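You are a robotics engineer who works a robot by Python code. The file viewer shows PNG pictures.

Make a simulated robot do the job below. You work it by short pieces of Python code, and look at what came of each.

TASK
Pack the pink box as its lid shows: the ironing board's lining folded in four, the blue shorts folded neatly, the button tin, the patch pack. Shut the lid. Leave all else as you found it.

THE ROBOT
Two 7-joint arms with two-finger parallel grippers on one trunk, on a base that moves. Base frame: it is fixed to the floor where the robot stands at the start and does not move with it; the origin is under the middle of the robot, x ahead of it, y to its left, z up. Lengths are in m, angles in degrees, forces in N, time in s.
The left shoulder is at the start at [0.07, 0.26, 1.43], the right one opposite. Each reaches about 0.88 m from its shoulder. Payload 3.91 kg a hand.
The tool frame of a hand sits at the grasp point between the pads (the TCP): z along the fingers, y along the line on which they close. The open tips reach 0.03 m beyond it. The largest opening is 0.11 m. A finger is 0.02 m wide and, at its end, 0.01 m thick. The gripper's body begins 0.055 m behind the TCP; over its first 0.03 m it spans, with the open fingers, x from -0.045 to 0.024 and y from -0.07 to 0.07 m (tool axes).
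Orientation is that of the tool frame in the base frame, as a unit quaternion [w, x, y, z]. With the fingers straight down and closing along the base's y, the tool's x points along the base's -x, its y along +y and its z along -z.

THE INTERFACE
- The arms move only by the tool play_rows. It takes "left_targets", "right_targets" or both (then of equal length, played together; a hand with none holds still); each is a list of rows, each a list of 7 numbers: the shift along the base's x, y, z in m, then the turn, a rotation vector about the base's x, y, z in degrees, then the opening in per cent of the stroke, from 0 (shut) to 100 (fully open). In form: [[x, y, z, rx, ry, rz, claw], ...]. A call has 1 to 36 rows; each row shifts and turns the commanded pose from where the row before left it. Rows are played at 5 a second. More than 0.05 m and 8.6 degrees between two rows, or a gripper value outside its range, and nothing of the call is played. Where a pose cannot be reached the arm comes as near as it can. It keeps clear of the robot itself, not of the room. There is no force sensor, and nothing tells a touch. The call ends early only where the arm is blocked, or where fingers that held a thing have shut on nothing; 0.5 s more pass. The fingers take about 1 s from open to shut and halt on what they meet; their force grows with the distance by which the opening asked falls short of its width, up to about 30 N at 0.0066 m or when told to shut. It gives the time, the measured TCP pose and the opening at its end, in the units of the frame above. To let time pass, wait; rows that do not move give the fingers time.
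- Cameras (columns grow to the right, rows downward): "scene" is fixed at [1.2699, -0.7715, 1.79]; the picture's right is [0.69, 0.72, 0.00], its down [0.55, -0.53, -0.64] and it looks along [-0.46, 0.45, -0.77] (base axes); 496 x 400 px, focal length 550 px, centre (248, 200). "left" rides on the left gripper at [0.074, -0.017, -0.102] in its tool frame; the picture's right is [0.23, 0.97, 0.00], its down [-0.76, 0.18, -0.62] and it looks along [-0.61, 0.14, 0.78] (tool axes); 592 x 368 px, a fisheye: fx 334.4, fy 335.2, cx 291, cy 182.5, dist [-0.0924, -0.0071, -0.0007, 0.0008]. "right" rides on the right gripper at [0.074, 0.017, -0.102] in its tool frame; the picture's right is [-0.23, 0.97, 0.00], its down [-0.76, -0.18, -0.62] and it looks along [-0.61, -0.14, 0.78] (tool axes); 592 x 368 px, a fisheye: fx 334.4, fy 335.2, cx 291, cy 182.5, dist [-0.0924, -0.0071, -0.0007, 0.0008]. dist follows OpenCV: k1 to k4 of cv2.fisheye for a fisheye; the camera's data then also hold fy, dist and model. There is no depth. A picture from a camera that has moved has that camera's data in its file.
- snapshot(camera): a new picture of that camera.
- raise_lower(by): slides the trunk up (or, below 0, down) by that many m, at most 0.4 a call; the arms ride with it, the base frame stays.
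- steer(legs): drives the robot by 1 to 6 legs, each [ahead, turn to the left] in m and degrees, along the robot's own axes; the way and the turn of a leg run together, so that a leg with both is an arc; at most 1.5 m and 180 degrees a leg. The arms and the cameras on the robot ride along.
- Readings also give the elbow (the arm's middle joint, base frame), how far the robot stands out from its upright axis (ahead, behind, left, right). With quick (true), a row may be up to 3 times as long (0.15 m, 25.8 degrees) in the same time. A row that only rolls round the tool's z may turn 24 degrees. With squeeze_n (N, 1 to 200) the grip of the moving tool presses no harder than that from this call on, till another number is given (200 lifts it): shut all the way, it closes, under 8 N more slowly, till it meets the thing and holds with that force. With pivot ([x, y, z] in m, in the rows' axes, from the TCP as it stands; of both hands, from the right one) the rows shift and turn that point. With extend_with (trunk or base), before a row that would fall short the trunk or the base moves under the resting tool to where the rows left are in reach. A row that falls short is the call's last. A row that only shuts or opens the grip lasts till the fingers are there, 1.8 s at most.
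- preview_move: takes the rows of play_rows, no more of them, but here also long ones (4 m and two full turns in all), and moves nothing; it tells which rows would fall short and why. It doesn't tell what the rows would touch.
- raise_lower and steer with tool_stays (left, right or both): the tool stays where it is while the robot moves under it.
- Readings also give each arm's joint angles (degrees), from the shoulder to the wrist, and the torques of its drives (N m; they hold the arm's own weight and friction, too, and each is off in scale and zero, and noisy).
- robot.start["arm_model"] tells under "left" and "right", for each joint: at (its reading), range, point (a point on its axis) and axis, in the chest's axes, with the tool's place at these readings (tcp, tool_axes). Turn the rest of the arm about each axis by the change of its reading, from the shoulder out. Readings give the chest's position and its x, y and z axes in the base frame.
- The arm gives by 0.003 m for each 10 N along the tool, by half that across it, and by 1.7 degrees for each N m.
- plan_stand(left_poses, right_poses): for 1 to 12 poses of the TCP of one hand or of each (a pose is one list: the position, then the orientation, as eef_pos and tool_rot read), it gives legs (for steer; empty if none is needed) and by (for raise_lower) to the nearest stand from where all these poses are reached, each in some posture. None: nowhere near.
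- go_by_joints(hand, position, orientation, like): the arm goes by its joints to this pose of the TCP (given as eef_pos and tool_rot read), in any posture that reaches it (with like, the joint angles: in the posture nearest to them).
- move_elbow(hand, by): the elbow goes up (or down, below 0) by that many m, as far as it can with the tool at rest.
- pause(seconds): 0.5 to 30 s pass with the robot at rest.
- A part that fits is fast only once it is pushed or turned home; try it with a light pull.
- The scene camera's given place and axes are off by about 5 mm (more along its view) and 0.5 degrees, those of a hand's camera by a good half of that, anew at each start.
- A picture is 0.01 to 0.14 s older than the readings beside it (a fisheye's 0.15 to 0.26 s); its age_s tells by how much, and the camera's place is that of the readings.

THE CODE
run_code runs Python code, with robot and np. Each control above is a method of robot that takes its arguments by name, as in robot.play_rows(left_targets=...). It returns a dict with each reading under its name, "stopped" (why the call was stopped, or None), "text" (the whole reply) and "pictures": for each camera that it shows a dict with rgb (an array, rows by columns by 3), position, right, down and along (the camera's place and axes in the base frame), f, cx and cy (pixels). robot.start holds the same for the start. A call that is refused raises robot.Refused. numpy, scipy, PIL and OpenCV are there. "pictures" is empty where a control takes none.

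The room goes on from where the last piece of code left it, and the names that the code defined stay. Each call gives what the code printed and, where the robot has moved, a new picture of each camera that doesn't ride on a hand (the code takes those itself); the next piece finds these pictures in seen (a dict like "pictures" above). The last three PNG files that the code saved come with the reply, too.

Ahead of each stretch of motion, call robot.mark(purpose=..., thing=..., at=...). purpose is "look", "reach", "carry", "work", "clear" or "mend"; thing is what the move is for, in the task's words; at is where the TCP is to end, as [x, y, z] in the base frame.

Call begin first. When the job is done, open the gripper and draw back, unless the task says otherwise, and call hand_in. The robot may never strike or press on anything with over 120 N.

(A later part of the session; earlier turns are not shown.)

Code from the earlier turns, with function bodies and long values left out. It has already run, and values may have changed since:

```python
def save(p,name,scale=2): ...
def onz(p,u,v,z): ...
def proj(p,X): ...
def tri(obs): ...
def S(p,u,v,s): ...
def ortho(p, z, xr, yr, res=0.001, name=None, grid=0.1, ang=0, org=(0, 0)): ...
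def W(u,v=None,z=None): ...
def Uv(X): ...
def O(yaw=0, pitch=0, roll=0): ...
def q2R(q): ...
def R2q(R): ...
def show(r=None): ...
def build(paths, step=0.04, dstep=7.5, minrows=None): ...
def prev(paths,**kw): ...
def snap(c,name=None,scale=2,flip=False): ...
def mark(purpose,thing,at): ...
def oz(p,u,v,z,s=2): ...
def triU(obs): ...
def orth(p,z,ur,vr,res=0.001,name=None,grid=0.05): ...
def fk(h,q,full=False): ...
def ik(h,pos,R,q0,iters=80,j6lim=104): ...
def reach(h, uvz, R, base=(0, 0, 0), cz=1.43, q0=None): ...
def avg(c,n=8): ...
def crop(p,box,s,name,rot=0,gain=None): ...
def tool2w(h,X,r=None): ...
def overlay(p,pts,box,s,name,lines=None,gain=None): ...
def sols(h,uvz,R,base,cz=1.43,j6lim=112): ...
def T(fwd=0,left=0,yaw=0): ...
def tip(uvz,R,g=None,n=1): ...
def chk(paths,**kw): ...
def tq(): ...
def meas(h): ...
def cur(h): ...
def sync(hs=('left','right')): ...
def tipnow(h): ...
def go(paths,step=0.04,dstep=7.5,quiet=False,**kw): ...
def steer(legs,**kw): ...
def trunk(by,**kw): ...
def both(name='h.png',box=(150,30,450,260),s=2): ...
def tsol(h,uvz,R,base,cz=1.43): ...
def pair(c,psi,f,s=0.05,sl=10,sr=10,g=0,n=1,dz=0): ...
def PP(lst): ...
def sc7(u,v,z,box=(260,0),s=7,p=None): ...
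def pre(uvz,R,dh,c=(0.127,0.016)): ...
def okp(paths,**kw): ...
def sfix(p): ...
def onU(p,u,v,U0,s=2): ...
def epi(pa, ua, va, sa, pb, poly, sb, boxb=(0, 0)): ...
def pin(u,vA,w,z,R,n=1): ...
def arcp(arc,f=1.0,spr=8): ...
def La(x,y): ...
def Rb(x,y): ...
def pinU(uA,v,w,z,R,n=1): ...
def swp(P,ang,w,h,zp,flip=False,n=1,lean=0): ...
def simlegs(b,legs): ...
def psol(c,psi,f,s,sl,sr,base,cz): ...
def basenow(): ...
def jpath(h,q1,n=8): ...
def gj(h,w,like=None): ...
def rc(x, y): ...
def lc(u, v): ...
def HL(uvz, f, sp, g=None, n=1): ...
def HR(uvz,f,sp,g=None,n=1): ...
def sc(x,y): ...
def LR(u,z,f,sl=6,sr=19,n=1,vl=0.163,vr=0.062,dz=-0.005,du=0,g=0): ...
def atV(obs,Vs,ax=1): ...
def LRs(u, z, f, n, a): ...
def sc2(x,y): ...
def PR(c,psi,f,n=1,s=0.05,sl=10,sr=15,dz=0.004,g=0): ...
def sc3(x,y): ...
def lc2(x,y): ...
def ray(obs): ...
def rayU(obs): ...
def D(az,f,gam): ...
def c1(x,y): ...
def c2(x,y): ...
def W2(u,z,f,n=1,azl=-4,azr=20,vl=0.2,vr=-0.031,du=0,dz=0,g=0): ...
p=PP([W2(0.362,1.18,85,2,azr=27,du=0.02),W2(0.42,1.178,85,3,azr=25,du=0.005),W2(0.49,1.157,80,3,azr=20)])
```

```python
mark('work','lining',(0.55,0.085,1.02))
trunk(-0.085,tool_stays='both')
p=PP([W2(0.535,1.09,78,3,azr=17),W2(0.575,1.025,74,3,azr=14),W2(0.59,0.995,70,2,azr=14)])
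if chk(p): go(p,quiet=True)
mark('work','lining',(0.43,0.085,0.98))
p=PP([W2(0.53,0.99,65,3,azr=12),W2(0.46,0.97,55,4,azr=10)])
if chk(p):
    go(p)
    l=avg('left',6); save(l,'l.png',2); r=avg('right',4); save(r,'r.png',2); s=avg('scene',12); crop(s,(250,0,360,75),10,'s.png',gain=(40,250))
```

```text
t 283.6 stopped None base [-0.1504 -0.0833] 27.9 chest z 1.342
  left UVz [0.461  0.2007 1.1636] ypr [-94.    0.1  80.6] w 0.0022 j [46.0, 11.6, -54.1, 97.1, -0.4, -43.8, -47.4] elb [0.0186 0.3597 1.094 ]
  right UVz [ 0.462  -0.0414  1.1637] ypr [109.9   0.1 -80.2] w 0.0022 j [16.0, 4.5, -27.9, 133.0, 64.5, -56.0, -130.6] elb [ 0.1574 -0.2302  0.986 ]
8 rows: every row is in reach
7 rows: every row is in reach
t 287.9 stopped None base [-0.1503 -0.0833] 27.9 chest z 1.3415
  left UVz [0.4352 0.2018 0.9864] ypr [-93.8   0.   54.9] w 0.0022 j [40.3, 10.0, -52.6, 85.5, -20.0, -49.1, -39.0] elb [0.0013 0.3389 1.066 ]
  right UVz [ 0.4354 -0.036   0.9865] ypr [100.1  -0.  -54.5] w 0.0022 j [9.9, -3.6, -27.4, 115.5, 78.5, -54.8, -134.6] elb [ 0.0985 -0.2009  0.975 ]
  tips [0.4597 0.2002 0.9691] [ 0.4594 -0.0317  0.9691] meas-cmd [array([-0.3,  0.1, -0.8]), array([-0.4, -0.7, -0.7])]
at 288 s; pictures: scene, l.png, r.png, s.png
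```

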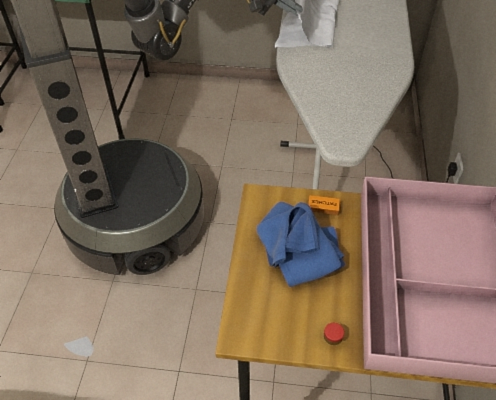

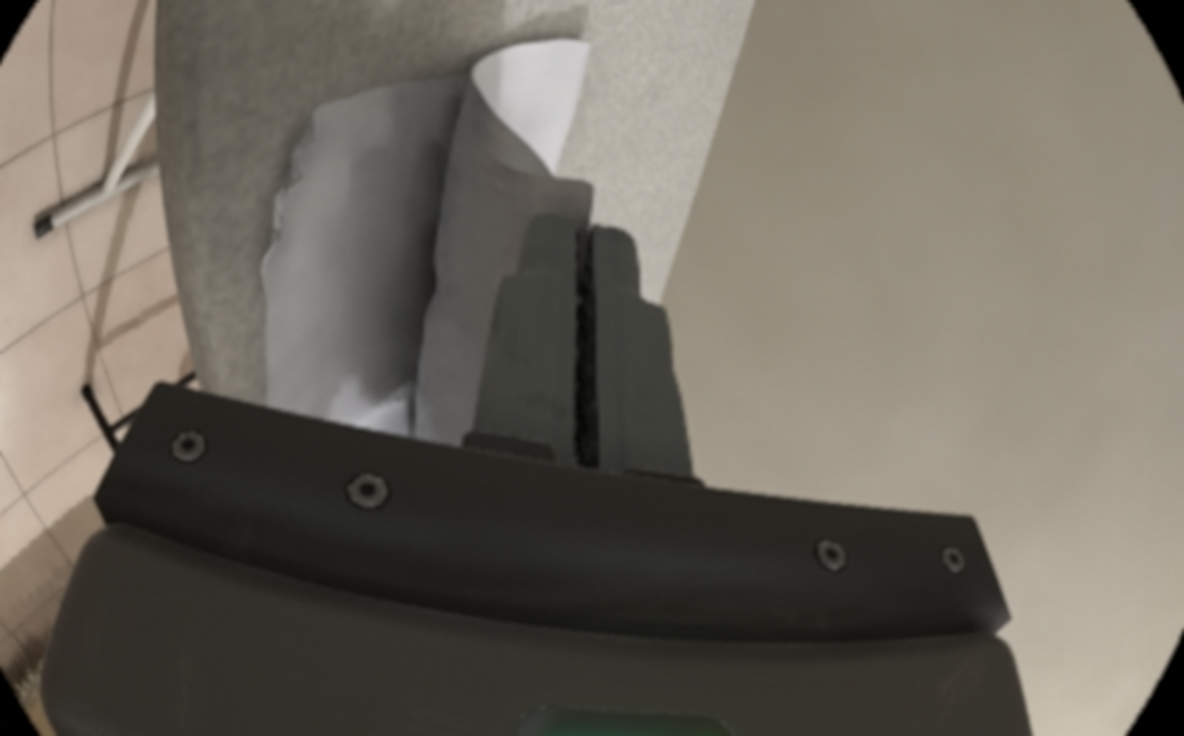

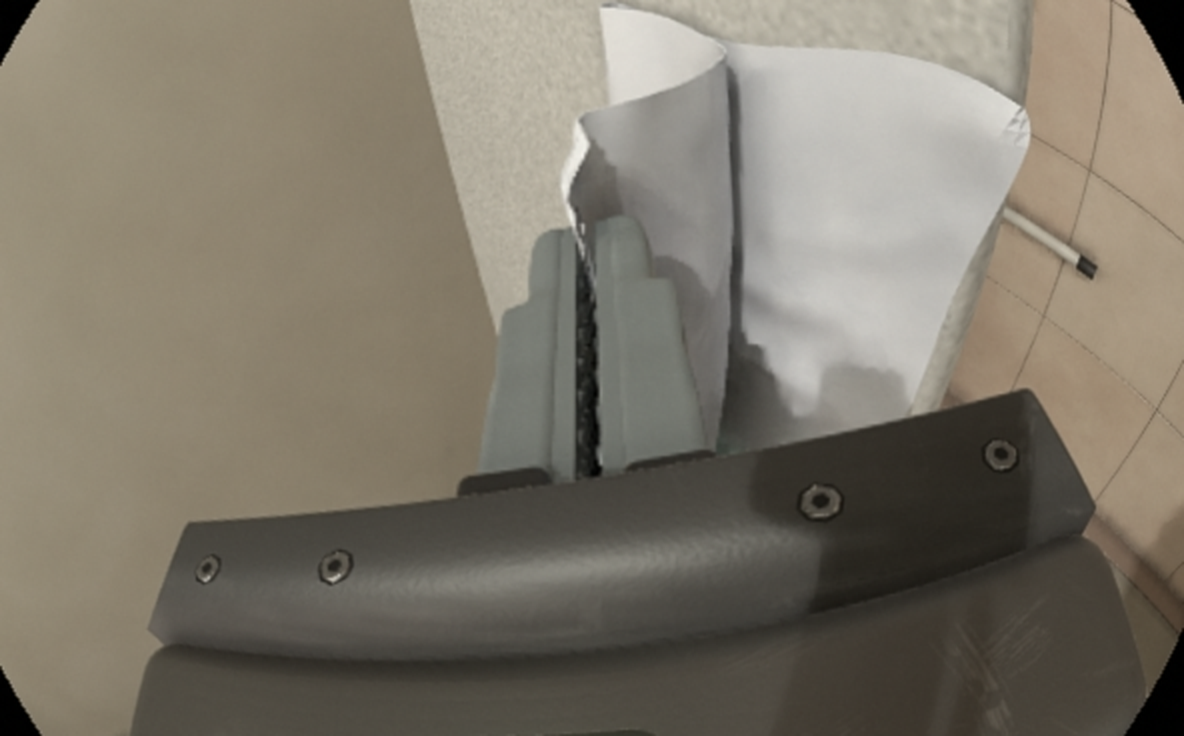

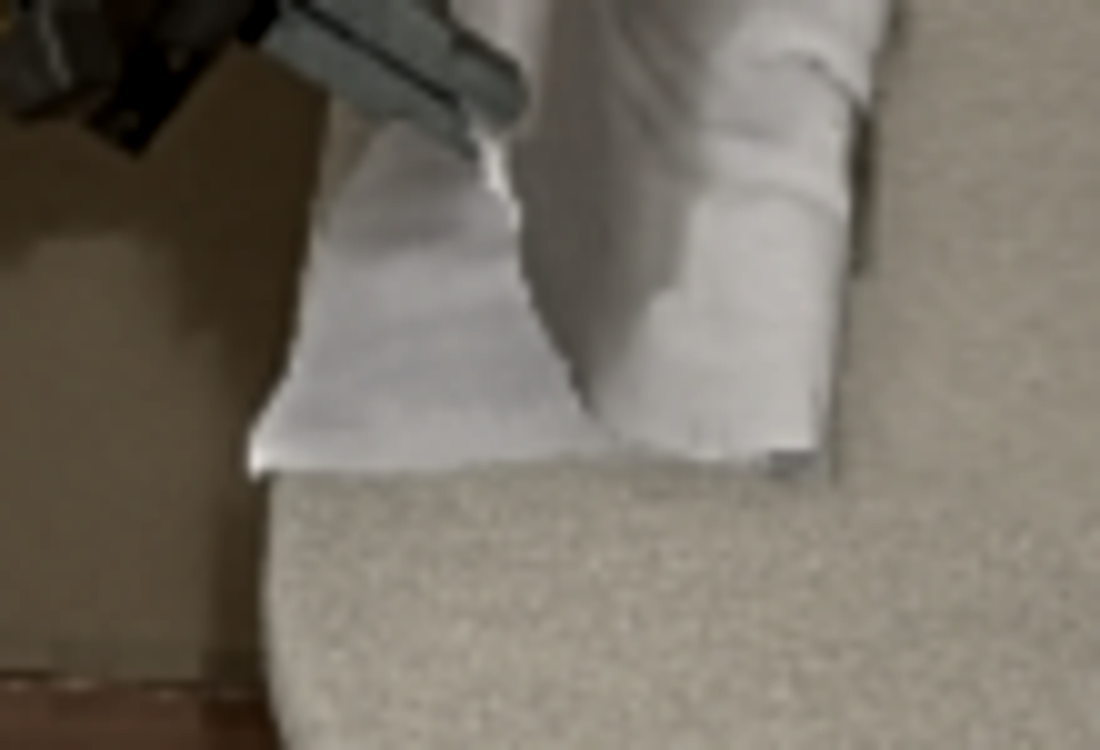

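```python
l=avg('left',10); r=avg('right',8)
orth(l,0.882,(0.36,0.62),(-0.12,0.28),0.0004,'ol.png',0.02); orth(r,0.882,(0.36,0.62),(-0.12,0.28),0.0004,'or.png',0.02)
```

```text
at 288 s; pictures: ol.png, or.png
```

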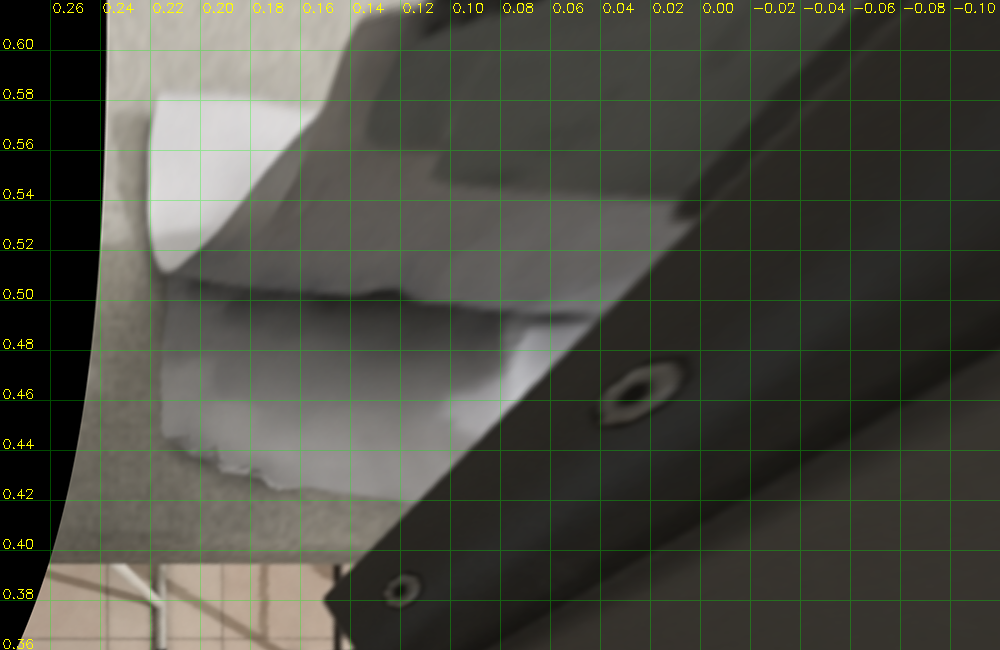

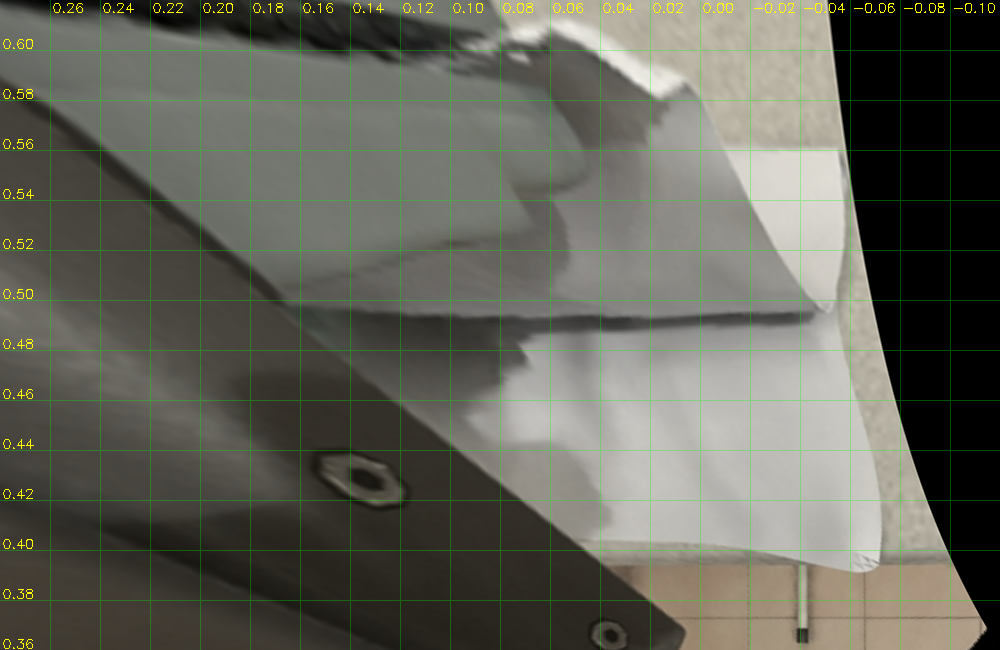

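```python
l=avg('left',16); crop(l,(115,25,245,160),8,'l.png',rot=90,gain=(60,170))
```

```text
at 288 s; pictures: l.png
```

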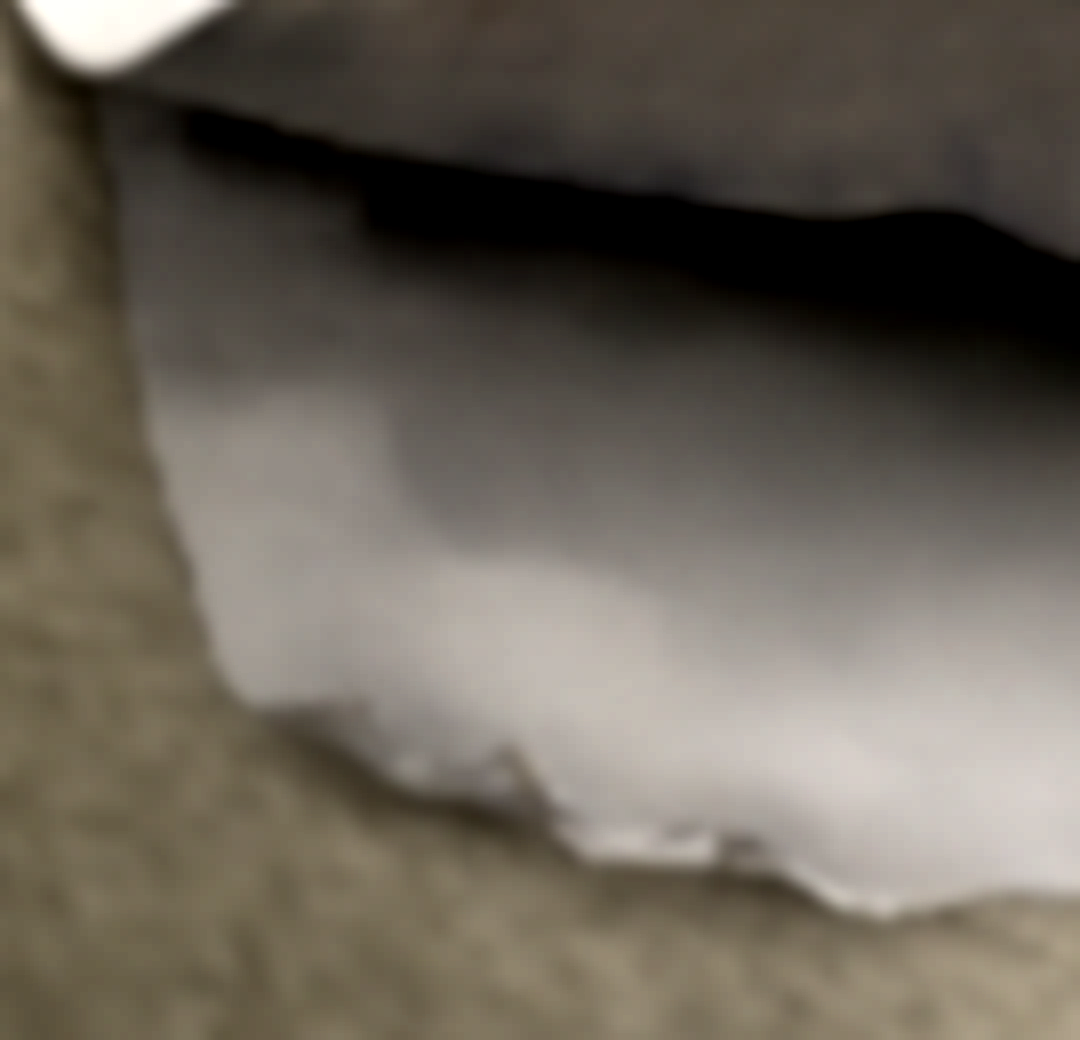

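```python
def W3(ul,zl,ur,zr,f=55,n=1,vl=0.198,vr=-0.029,azl=-4,azr=10,g=0): return [tip((ul,vl,zl),D(azl,f,-90),g,n),tip((ur,vr,zr),D(azr,f,90),g,n)]
mark('work','lining',(0.388,0.085,0.906))
p=PP([W3(0.43,0.915,0.42,0.915,n=3),W3(0.463,0.899,0.436,0.899,n=2),W3(0.463,0.8885,0.436,0.8885,n=1),W3(0.414,0.8885,0.436,0.8885,n=5)])
if chk(p):
    go(p)
    l=avg('left',6); save(l,'l.png',2); r=avg('right',4); save(r,'r.png',2); s=avg('scene',12); crop(s,(250,0,360,75),10,'s.png',gain=(40,250))
```

```text
11 rows: every row is in reach
t 290.6 stopped None base [-0.1503 -0.0833] 27.9 chest z 1.3418
  left UVz [0.3896 0.1994 0.908 ] ypr [-93.8   0.   55.4] w 0.0022 j [33.1, 14.1, -60.4, 85.2, -5.3, -42.0, -45.7] elb [-0.0466  0.3422  1.037 ]
  right UVz [ 0.4115 -0.0339  0.9075] ypr [100.   -0.2 -55.3] w 0.0022 j [0.6, -0.2, -28.7, 106.7, 58.2, -45.5, -108.1] elb [ 0.0548 -0.2491  0.964 ]
  tips [0.4143 0.1978 0.891 ] [ 0.4358 -0.0297  0.8904] meas-cmd [array([ 0.1, -0.3,  2.3]), array([-0.3, -0.6,  1.8])]
at 291 s; pictures: scene, l.png, r.png, s.png
```

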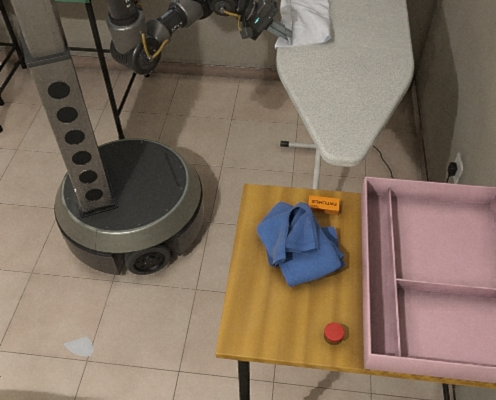

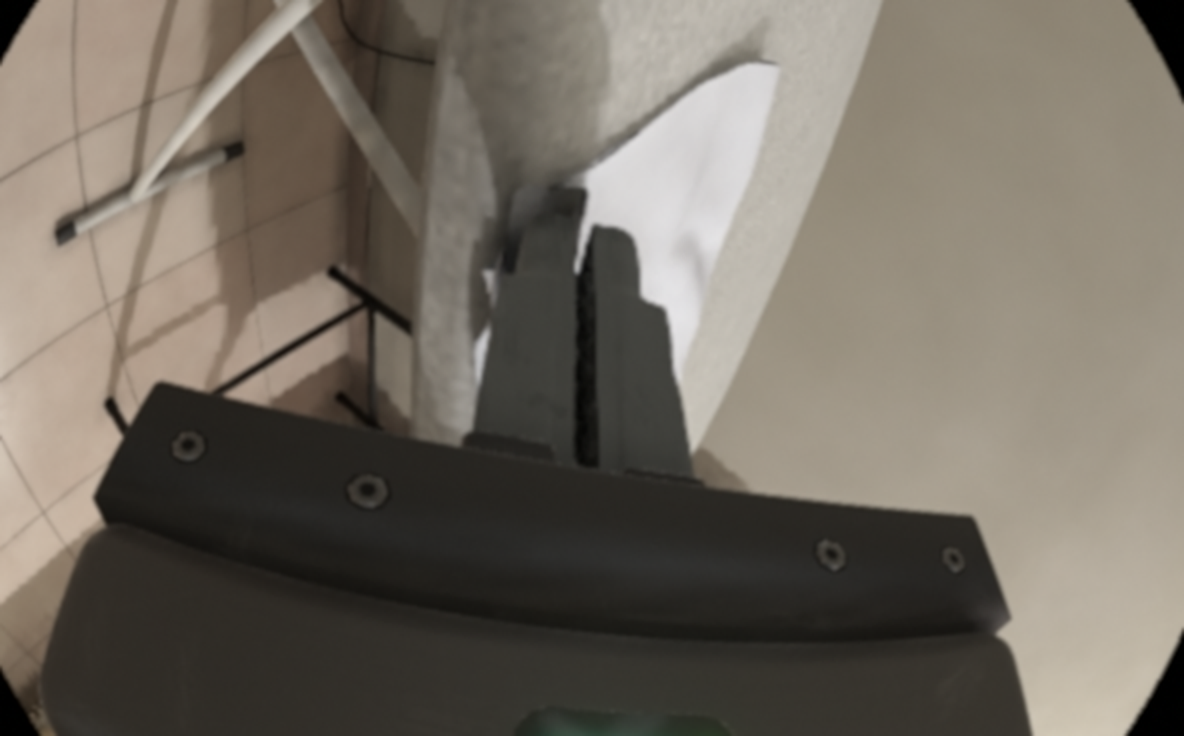

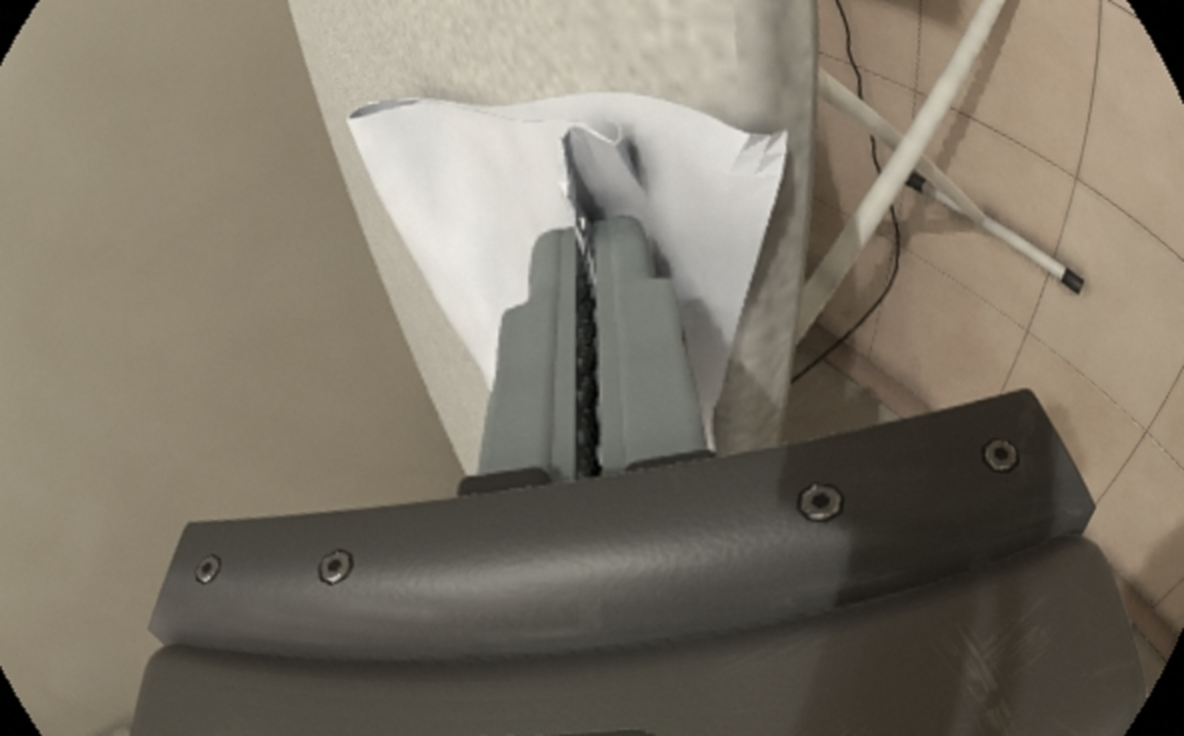

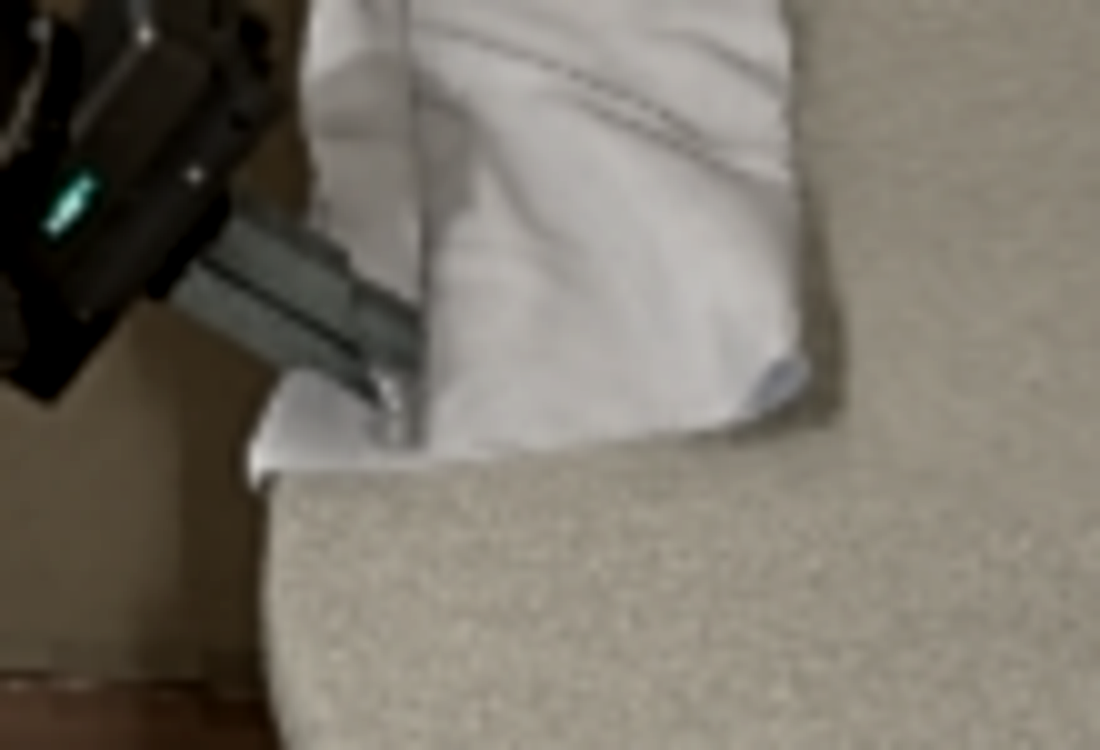

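```python
p=PP([W3(0.418,0.898,0.436,0.8885,n=1),W3(0.436,0.897,0.436,0.8885,n=2),W3(0.436,0.8885,0.436,0.8885,n=1),W3(0.411,0.8885,0.411,0.8885,n=3),W3(0.408,0.905,0.408,0.905,f=60,n=2),W3(0.39,0.912,0.39,0.912,f=65,n=2)])
if chk(p):
    go(p)
    l=avg('left',6); save(l,'l.png',2); r=avg('right',4); save(r,'r.png',2); s=avg('scene',12); crop(s,(250,0,360,75),10,'s.png',gain=(40,250))
```

```text
11 rows: every row is in reach
t 293.3 stopped None base [-0.1504 -0.0833] 27.9 chest z 1.3418
  left UVz [0.3618 0.2008 0.9233] ypr [-93.9   0.1  64.4] w 0.0022 j [28.5, 18.6, -63.7, 92.6, 8.2, -36.3, -52.6] elb [-0.0853  0.3535  1.026 ]
  right UVz [ 0.3631 -0.0341  0.9241] ypr [ 99.9  -0.2 -64.5] w 0.0022 j [-6.8, -0.6, -35.0, 112.0, 61.0, -31.1, -108.9] elb [ 0.0069 -0.2678  0.963 ]
  tips [0.3888 0.1989 0.9103] [ 0.3898 -0.0295  0.9112] meas-cmd [array([-1.1,  0.9, -1.4]), array([-0.1, -0.4, -0.6])]
at 293 s; pictures: scene, l.png, r.png, s.png
```

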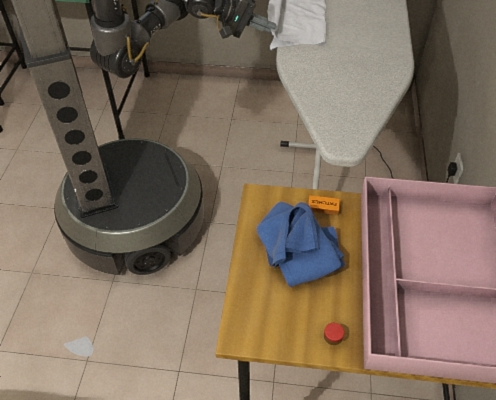

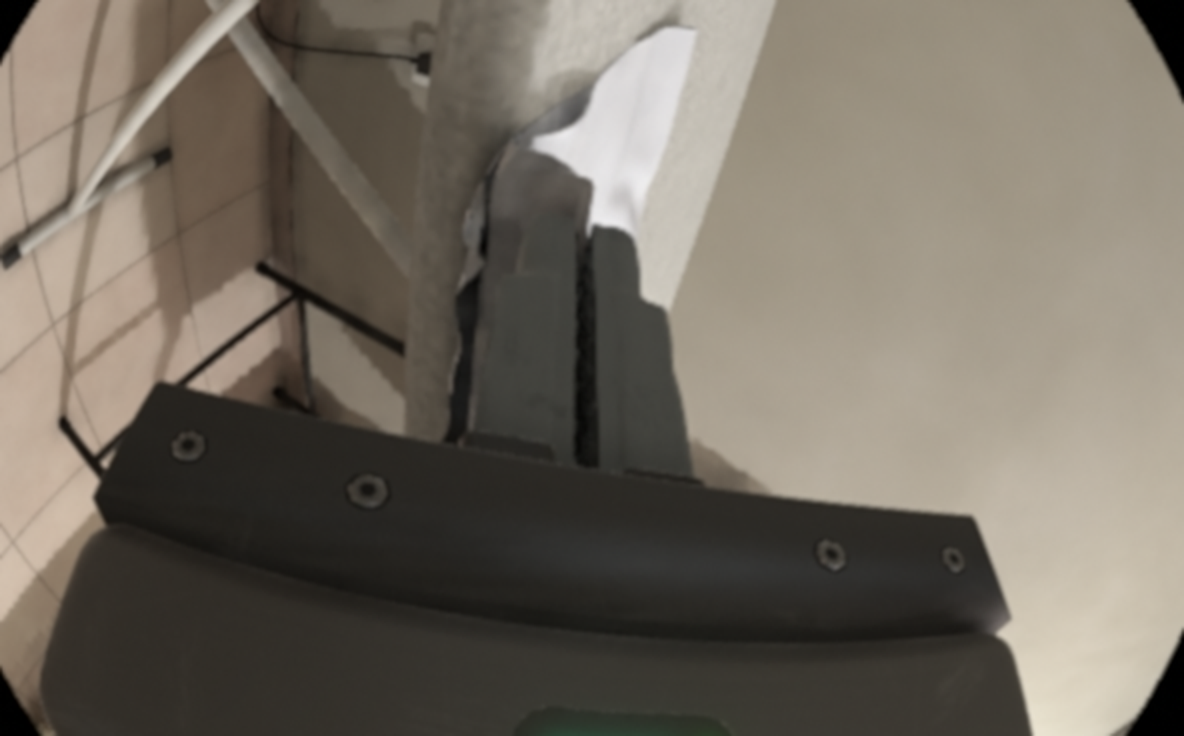

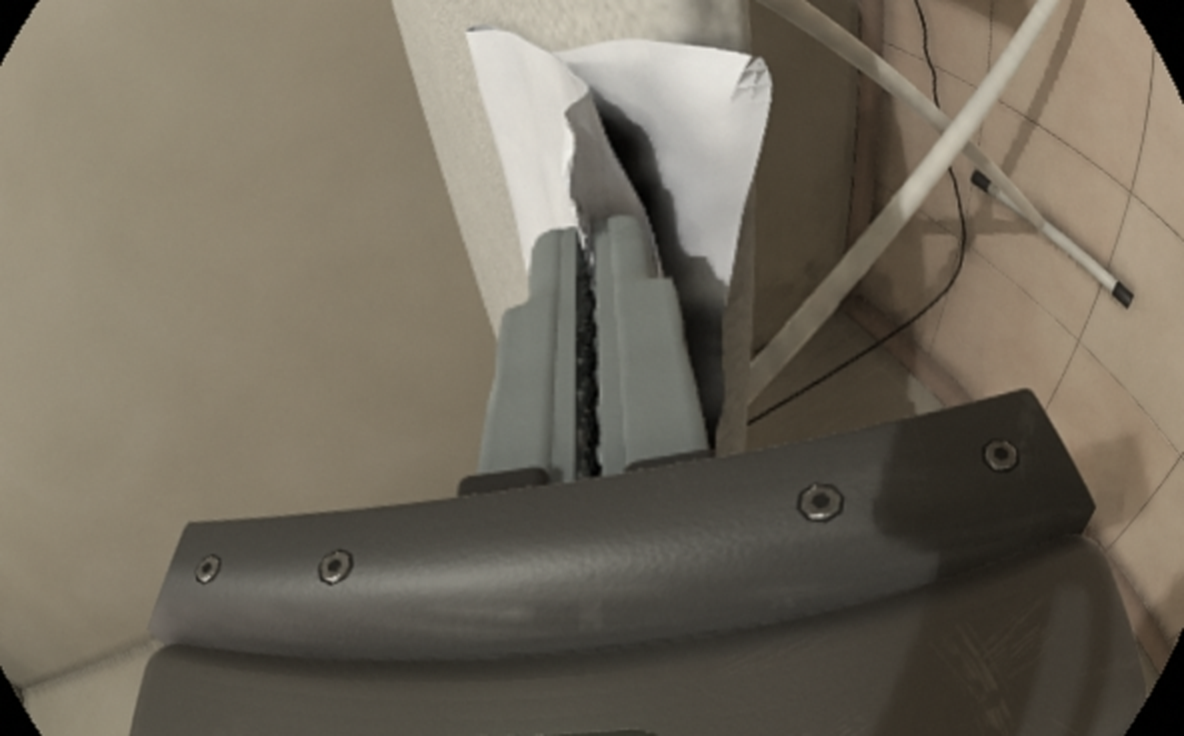

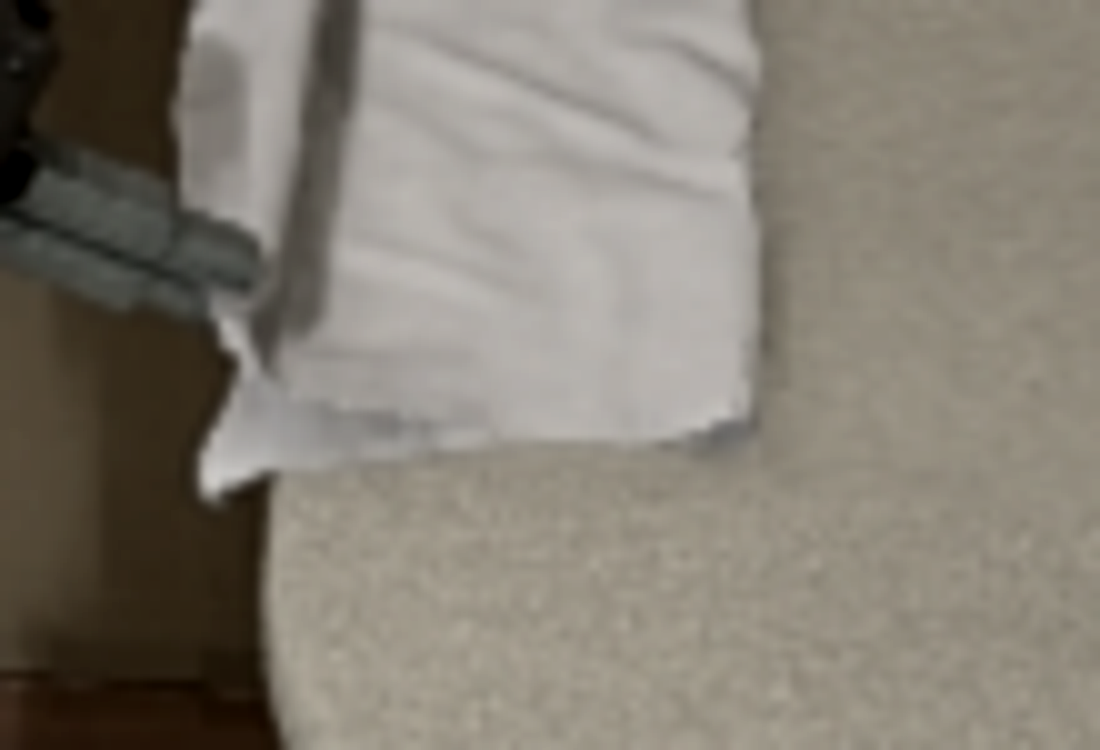

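```python
l=avg('left',16); crop(l,(195,5,365,230),5,'l.png',rot=90,gain=(30,200))
sf=sfix(s)
print('LL',[np.round(oz(l,u,v,z),3) for u,v in [(500,155),(467,212),(465,275),(455,350)] for z in (0.88,)])
print('spine L',np.round(oz(l,695,30,0.888),3),np.round(oz(l,680,26,0.884),3),'left edge',np.round(oz(l,600,75,0.886),3))
print('LR',triU([S(r,765,62,2),sc2(212,500)]))
print('spine R',np.round(oz(r,468,32,0.888),3),atV(sc2(752,425),(0.885,),2),atV(sc2(757,60),(0.885,),2))
```

```text
LL [array([0.399, 0.212, 0.88 ]), array([0.387, 0.2  , 0.88 ]), array([0.39, 0.18, 0.88]), array([0.389, 0.154, 0.88 ])]
spine L [0.52  0.235 0.888] [0.512 0.236 0.884] left edge [0.438 0.228 0.886]
LR (array([ 0.3822, -0.0695,  0.8641]), [0.0002, 0.0002])
spine R [ 0.53  -0.049  0.888] [[0.533, -0.046, 0.885]] [[0.53, 0.147, 0.885]]
at 293 s; pictures: l.png
```

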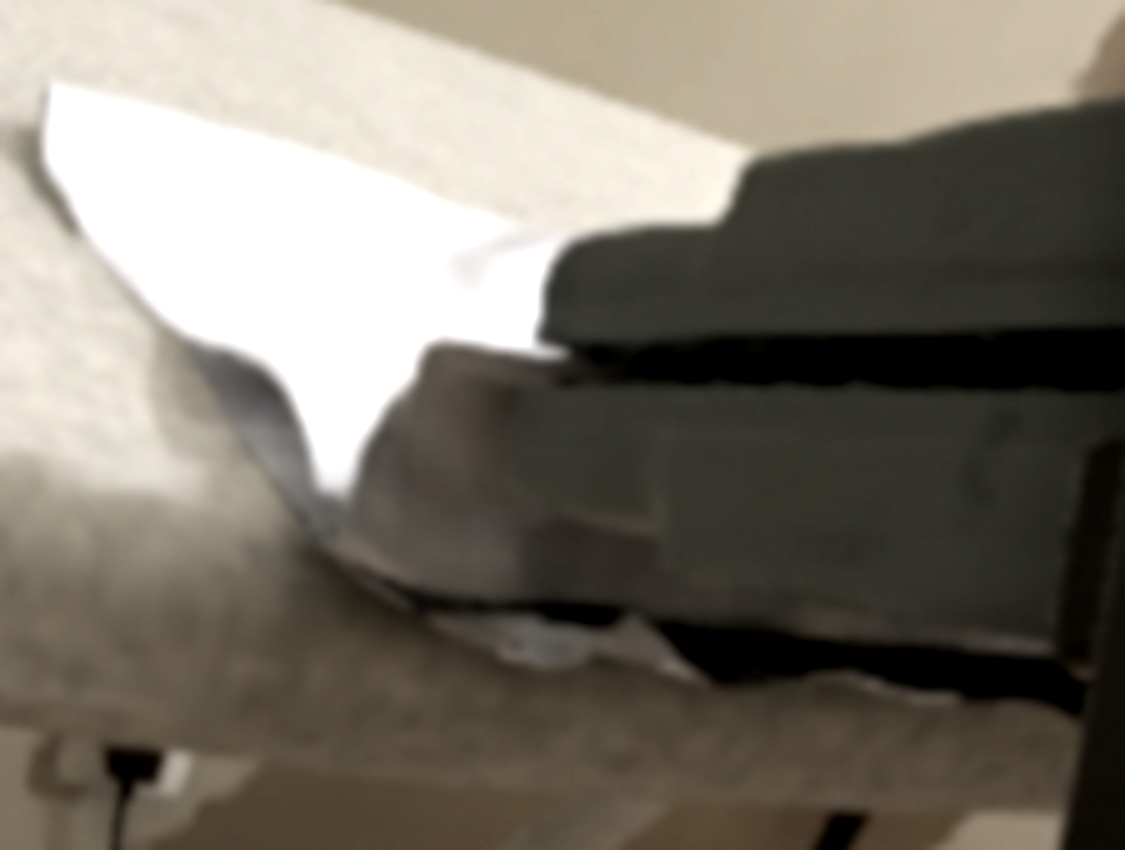

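```python
mark('work','lining',(0.388,0.085,0.906))
p=PP([W3(0.436,0.898,0.424,0.898,n=3),W3(0.436,0.8885,0.424,0.8885,n=1),W3(0.411,0.8885,0.413,0.8885,n=3)])
if chk(p): go(p,quiet=True)
mark('work','lining',(0.53,0.085,1.0))
p=PP([W3(0.42,0.91,0.42,0.91,f=58,n=1),W3(0.48,0.99,0.48,0.99,f=68,n=3),W3(0.545,1.01,0.545,1.01,f=72,n=3),W3(0.565,0.99,0.56,0.995,f=70,n=2)])
if chk(p): go(p,quiet=True)
mark('work','lining',(0.39,0.085,0.945))
p=PP([W3(0.51,0.975,0.51,0.98,f=68,n=3),W3(0.45,0.955,0.45,0.955,f=66,n=3),W3(0.415,0.93,0.415,0.93,f=66,n=2)])
if chk(p):
    go(p)
    l=avg('left',8); save(l,'l.png',2); r=avg('right',4); save(r,'r.png',2); s=avg('scene',12); crop(s,(250,0,360,75),10,'s.png',gain=(40,250))
```

```text
7 rows: every row is in reach
9 rows: every row is in reach
8 rows: every row is in reach
t 300.1 stopped None base [-0.1503 -0.0833] 27.9 chest z 1.3418
  left UVz [0.387  0.2005 0.9411] ypr [-93.8  -0.2  65.5] w 0.0022 j [31.0, 16.3, -62.3, 90.3, 6.4, -36.5, -52.1] elb [-0.0649  0.3483  1.032 ]
  right UVz [ 0.3882 -0.034   0.9411] ypr [100.2  -0.2 -65.7] w 0.0022 j [-3.7, 0.3, -33.5, 112.4, 60.2, -33.6, -109.5] elb [ 0.0285 -0.2637  0.9631]
  tips [0.4143 0.1987 0.9287] [ 0.4152 -0.0292  0.9288] meas-cmd [array([-0.6,  0.6, -1.1]), array([ 0.2, -0.2, -1.1])]
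at 300 s; pictures: scene, l.png, r.png, s.png
```

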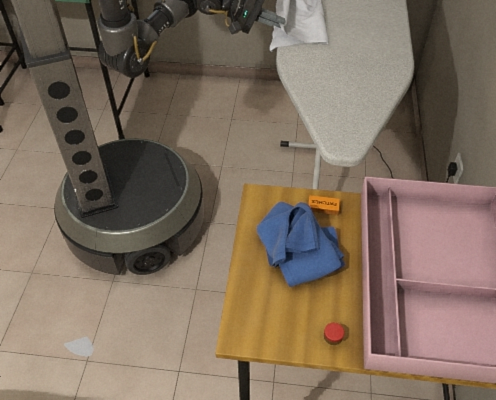

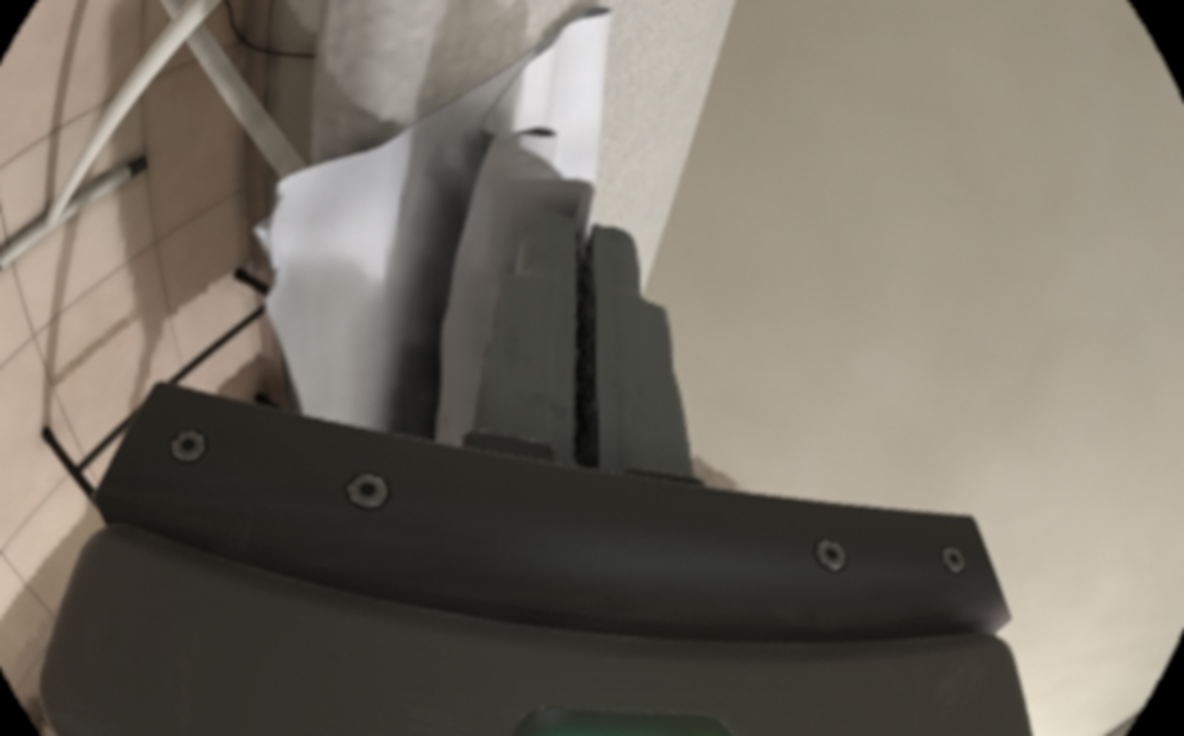

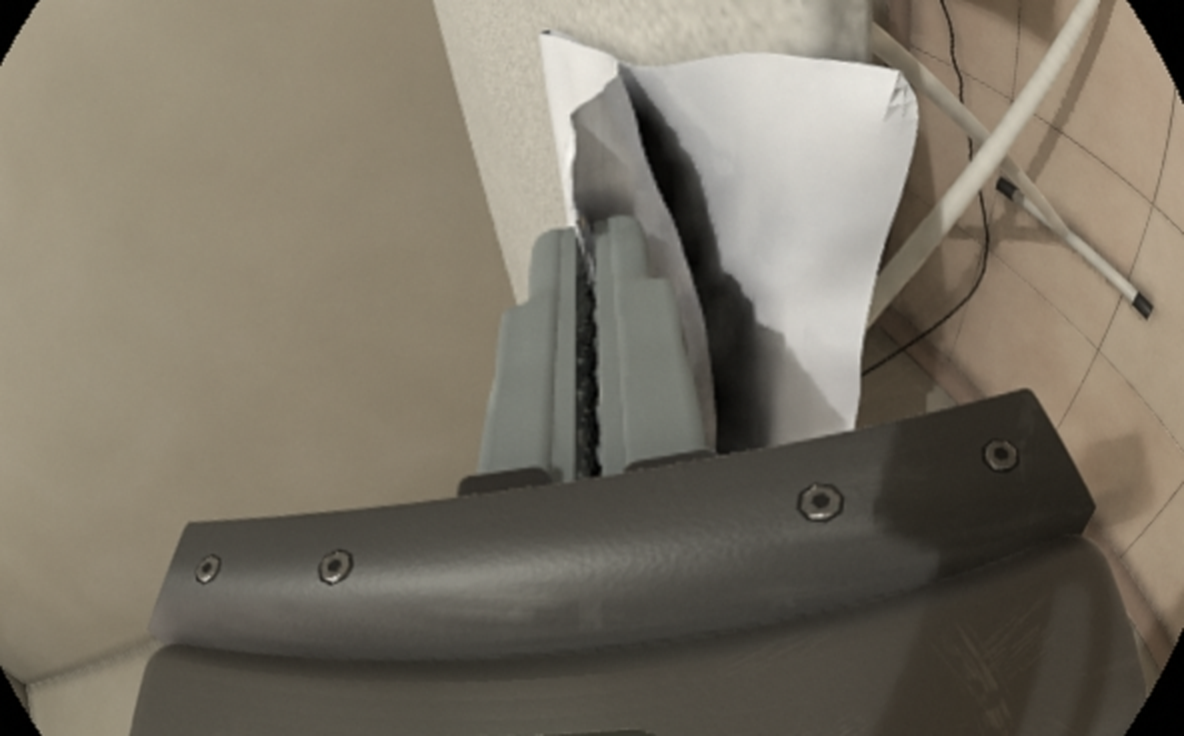

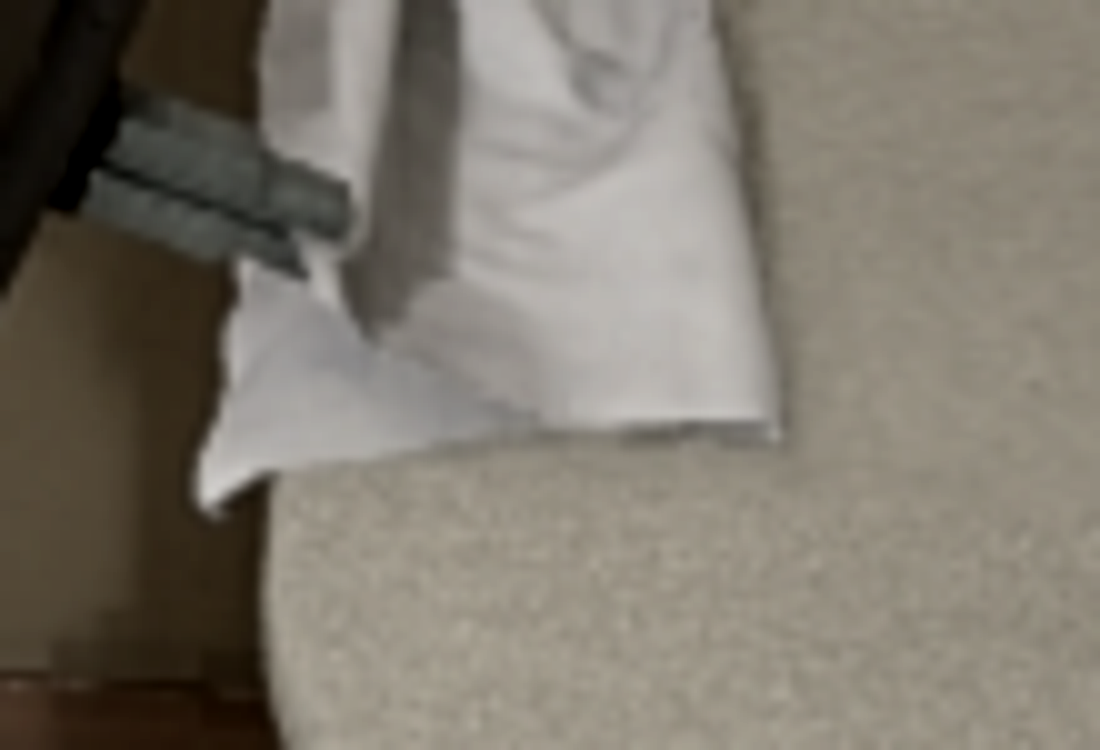

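```python
sf=sfix(s)
print('LL',atV(S(l,280,183,2),(0.87,0.88),2),atV(S(l,258,232,2),(0.87,0.88),2),atV(S(l,270,300,2),(0.87,0.88),2))
print('spine L',np.round(oz(l,608,12,0.888),3),'left edge',np.round(oz(l,410,128,0.882),3),np.round(oz(l,530,52,0.884),3))
print('LR',triU([S(r,903,70,2),sc2(212,515)]),'end',[np.round(oz(r,u,v,0.875),3) for u,v in[(880,270),(857,420)]])
print('spine R',np.round(oz(r,543,34,0.888),3),atV(sc2(775,425),(0.885,),2),atV(sc2(715,20),(0.887,),2))
l=avg('left',16); crop(l,(115,0,325,230),5,'l.png',rot=90,gain=(50,230))
```

```text
LL [[0.377, 0.214, 0.87], [0.368, 0.221, 0.88]] [[0.369, 0.205, 0.87], [0.361, 0.213, 0.88]] [[0.371, 0.185, 0.87], [0.363, 0.195, 0.88]]
spine L [0.504 0.24  0.888] left edge [0.408 0.22  0.882] [0.46  0.23  0.884]
LR (array([ 0.3831, -0.0738,  0.8629]), [0.0006, 0.0006]) end [array([ 0.374, -0.03 ,  0.875]), array([0.371, 0.021, 0.875])]
spine R [ 0.528 -0.046  0.888] [[0.54, -0.046, 0.885]] [[0.517, 0.165, 0.887]]
at 300 s; pictures: l.png
```

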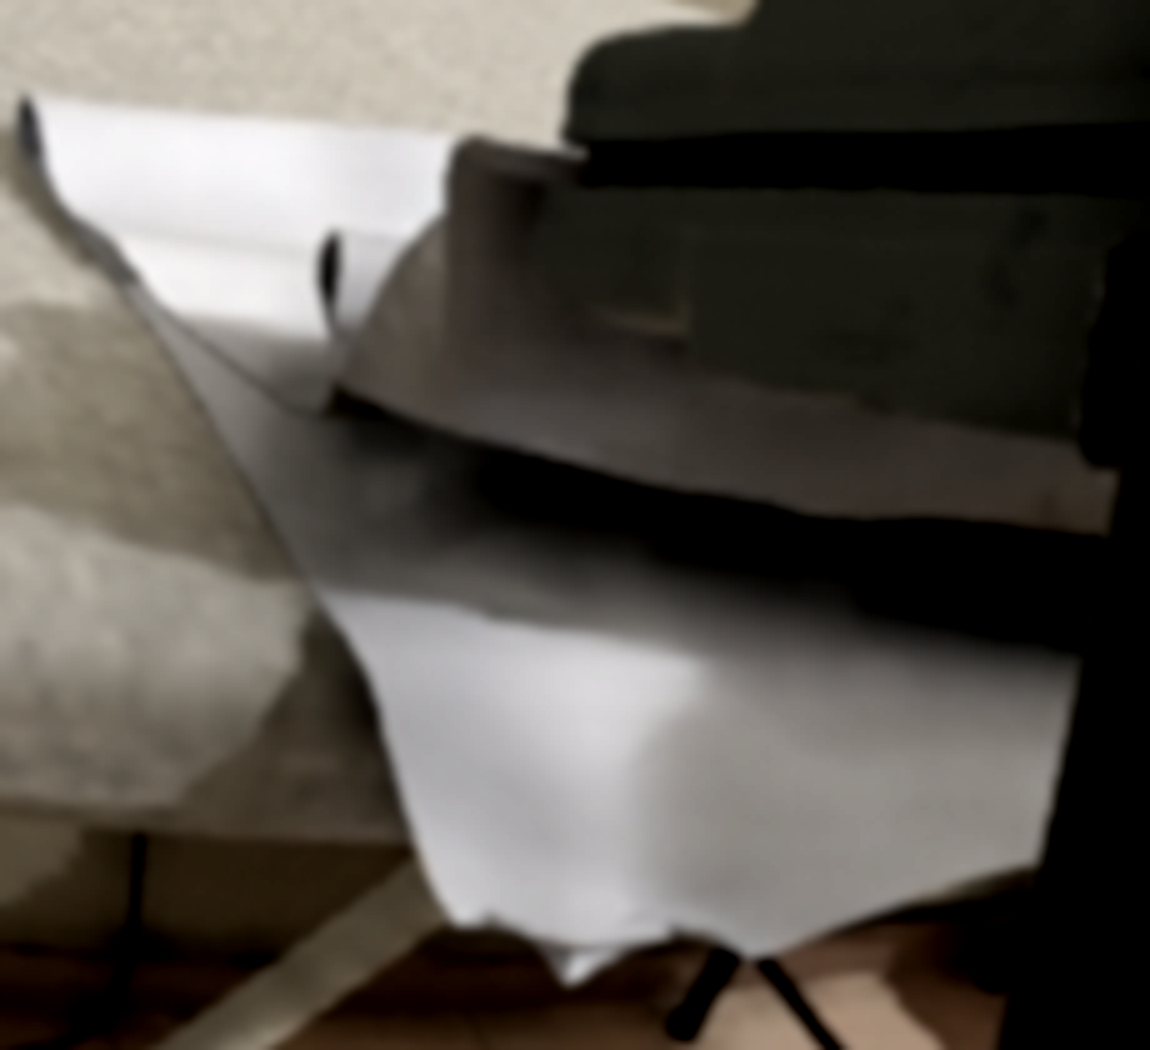

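```python
mark('work','lining',(0.36,0.08,0.895))
p=PP([W3(0.397,0.908,0.395,0.908,f=72,n=2,vl=0.201,vr=-0.036),W3(0.385,0.890,0.381,0.888,f=80,n=3,vl=0.203,vr=-0.043,azl=0,azr=5)])
if chk(p):
    go(p)
    l=avg('left',8); save(l,'l.png',2); r=avg('right',4); save(r,'r.png',2); s=avg('scene',12); crop(s,(250,0,360,75),10,'s.png',gain=(40,250))
```

```text
5 rows: every row is in reach
t 301.7 stopped None base [-0.1503 -0.0833] 27.9 chest z 1.3418
  left UVz [0.3539 0.2004 0.8937] ypr [-90.6   0.1  79.7] w 0.0022 j [21.6, 14.8, -65.9, 81.5, 26.8, -12.9, -61.0] elb [-0.1084  0.3129  1.    ]
  right UVz [ 0.3509 -0.0428  0.8923] ypr [ 95.7   0.1 -79.7] w 0.0022 j [-9.6, 0.3, -37.5, 97.6, 59.5, -5.3, -92.6] elb [-0.0076 -0.2806  0.965 ]
  tips [0.3835 0.2    0.8883] [ 0.3803 -0.0399  0.8869] meas-cmd [array([-1.5, -2.6, -1.5]), array([-0.6,  2.8, -0.9])]
at 302 s; pictures: scene, l.png, r.png, s.png
```

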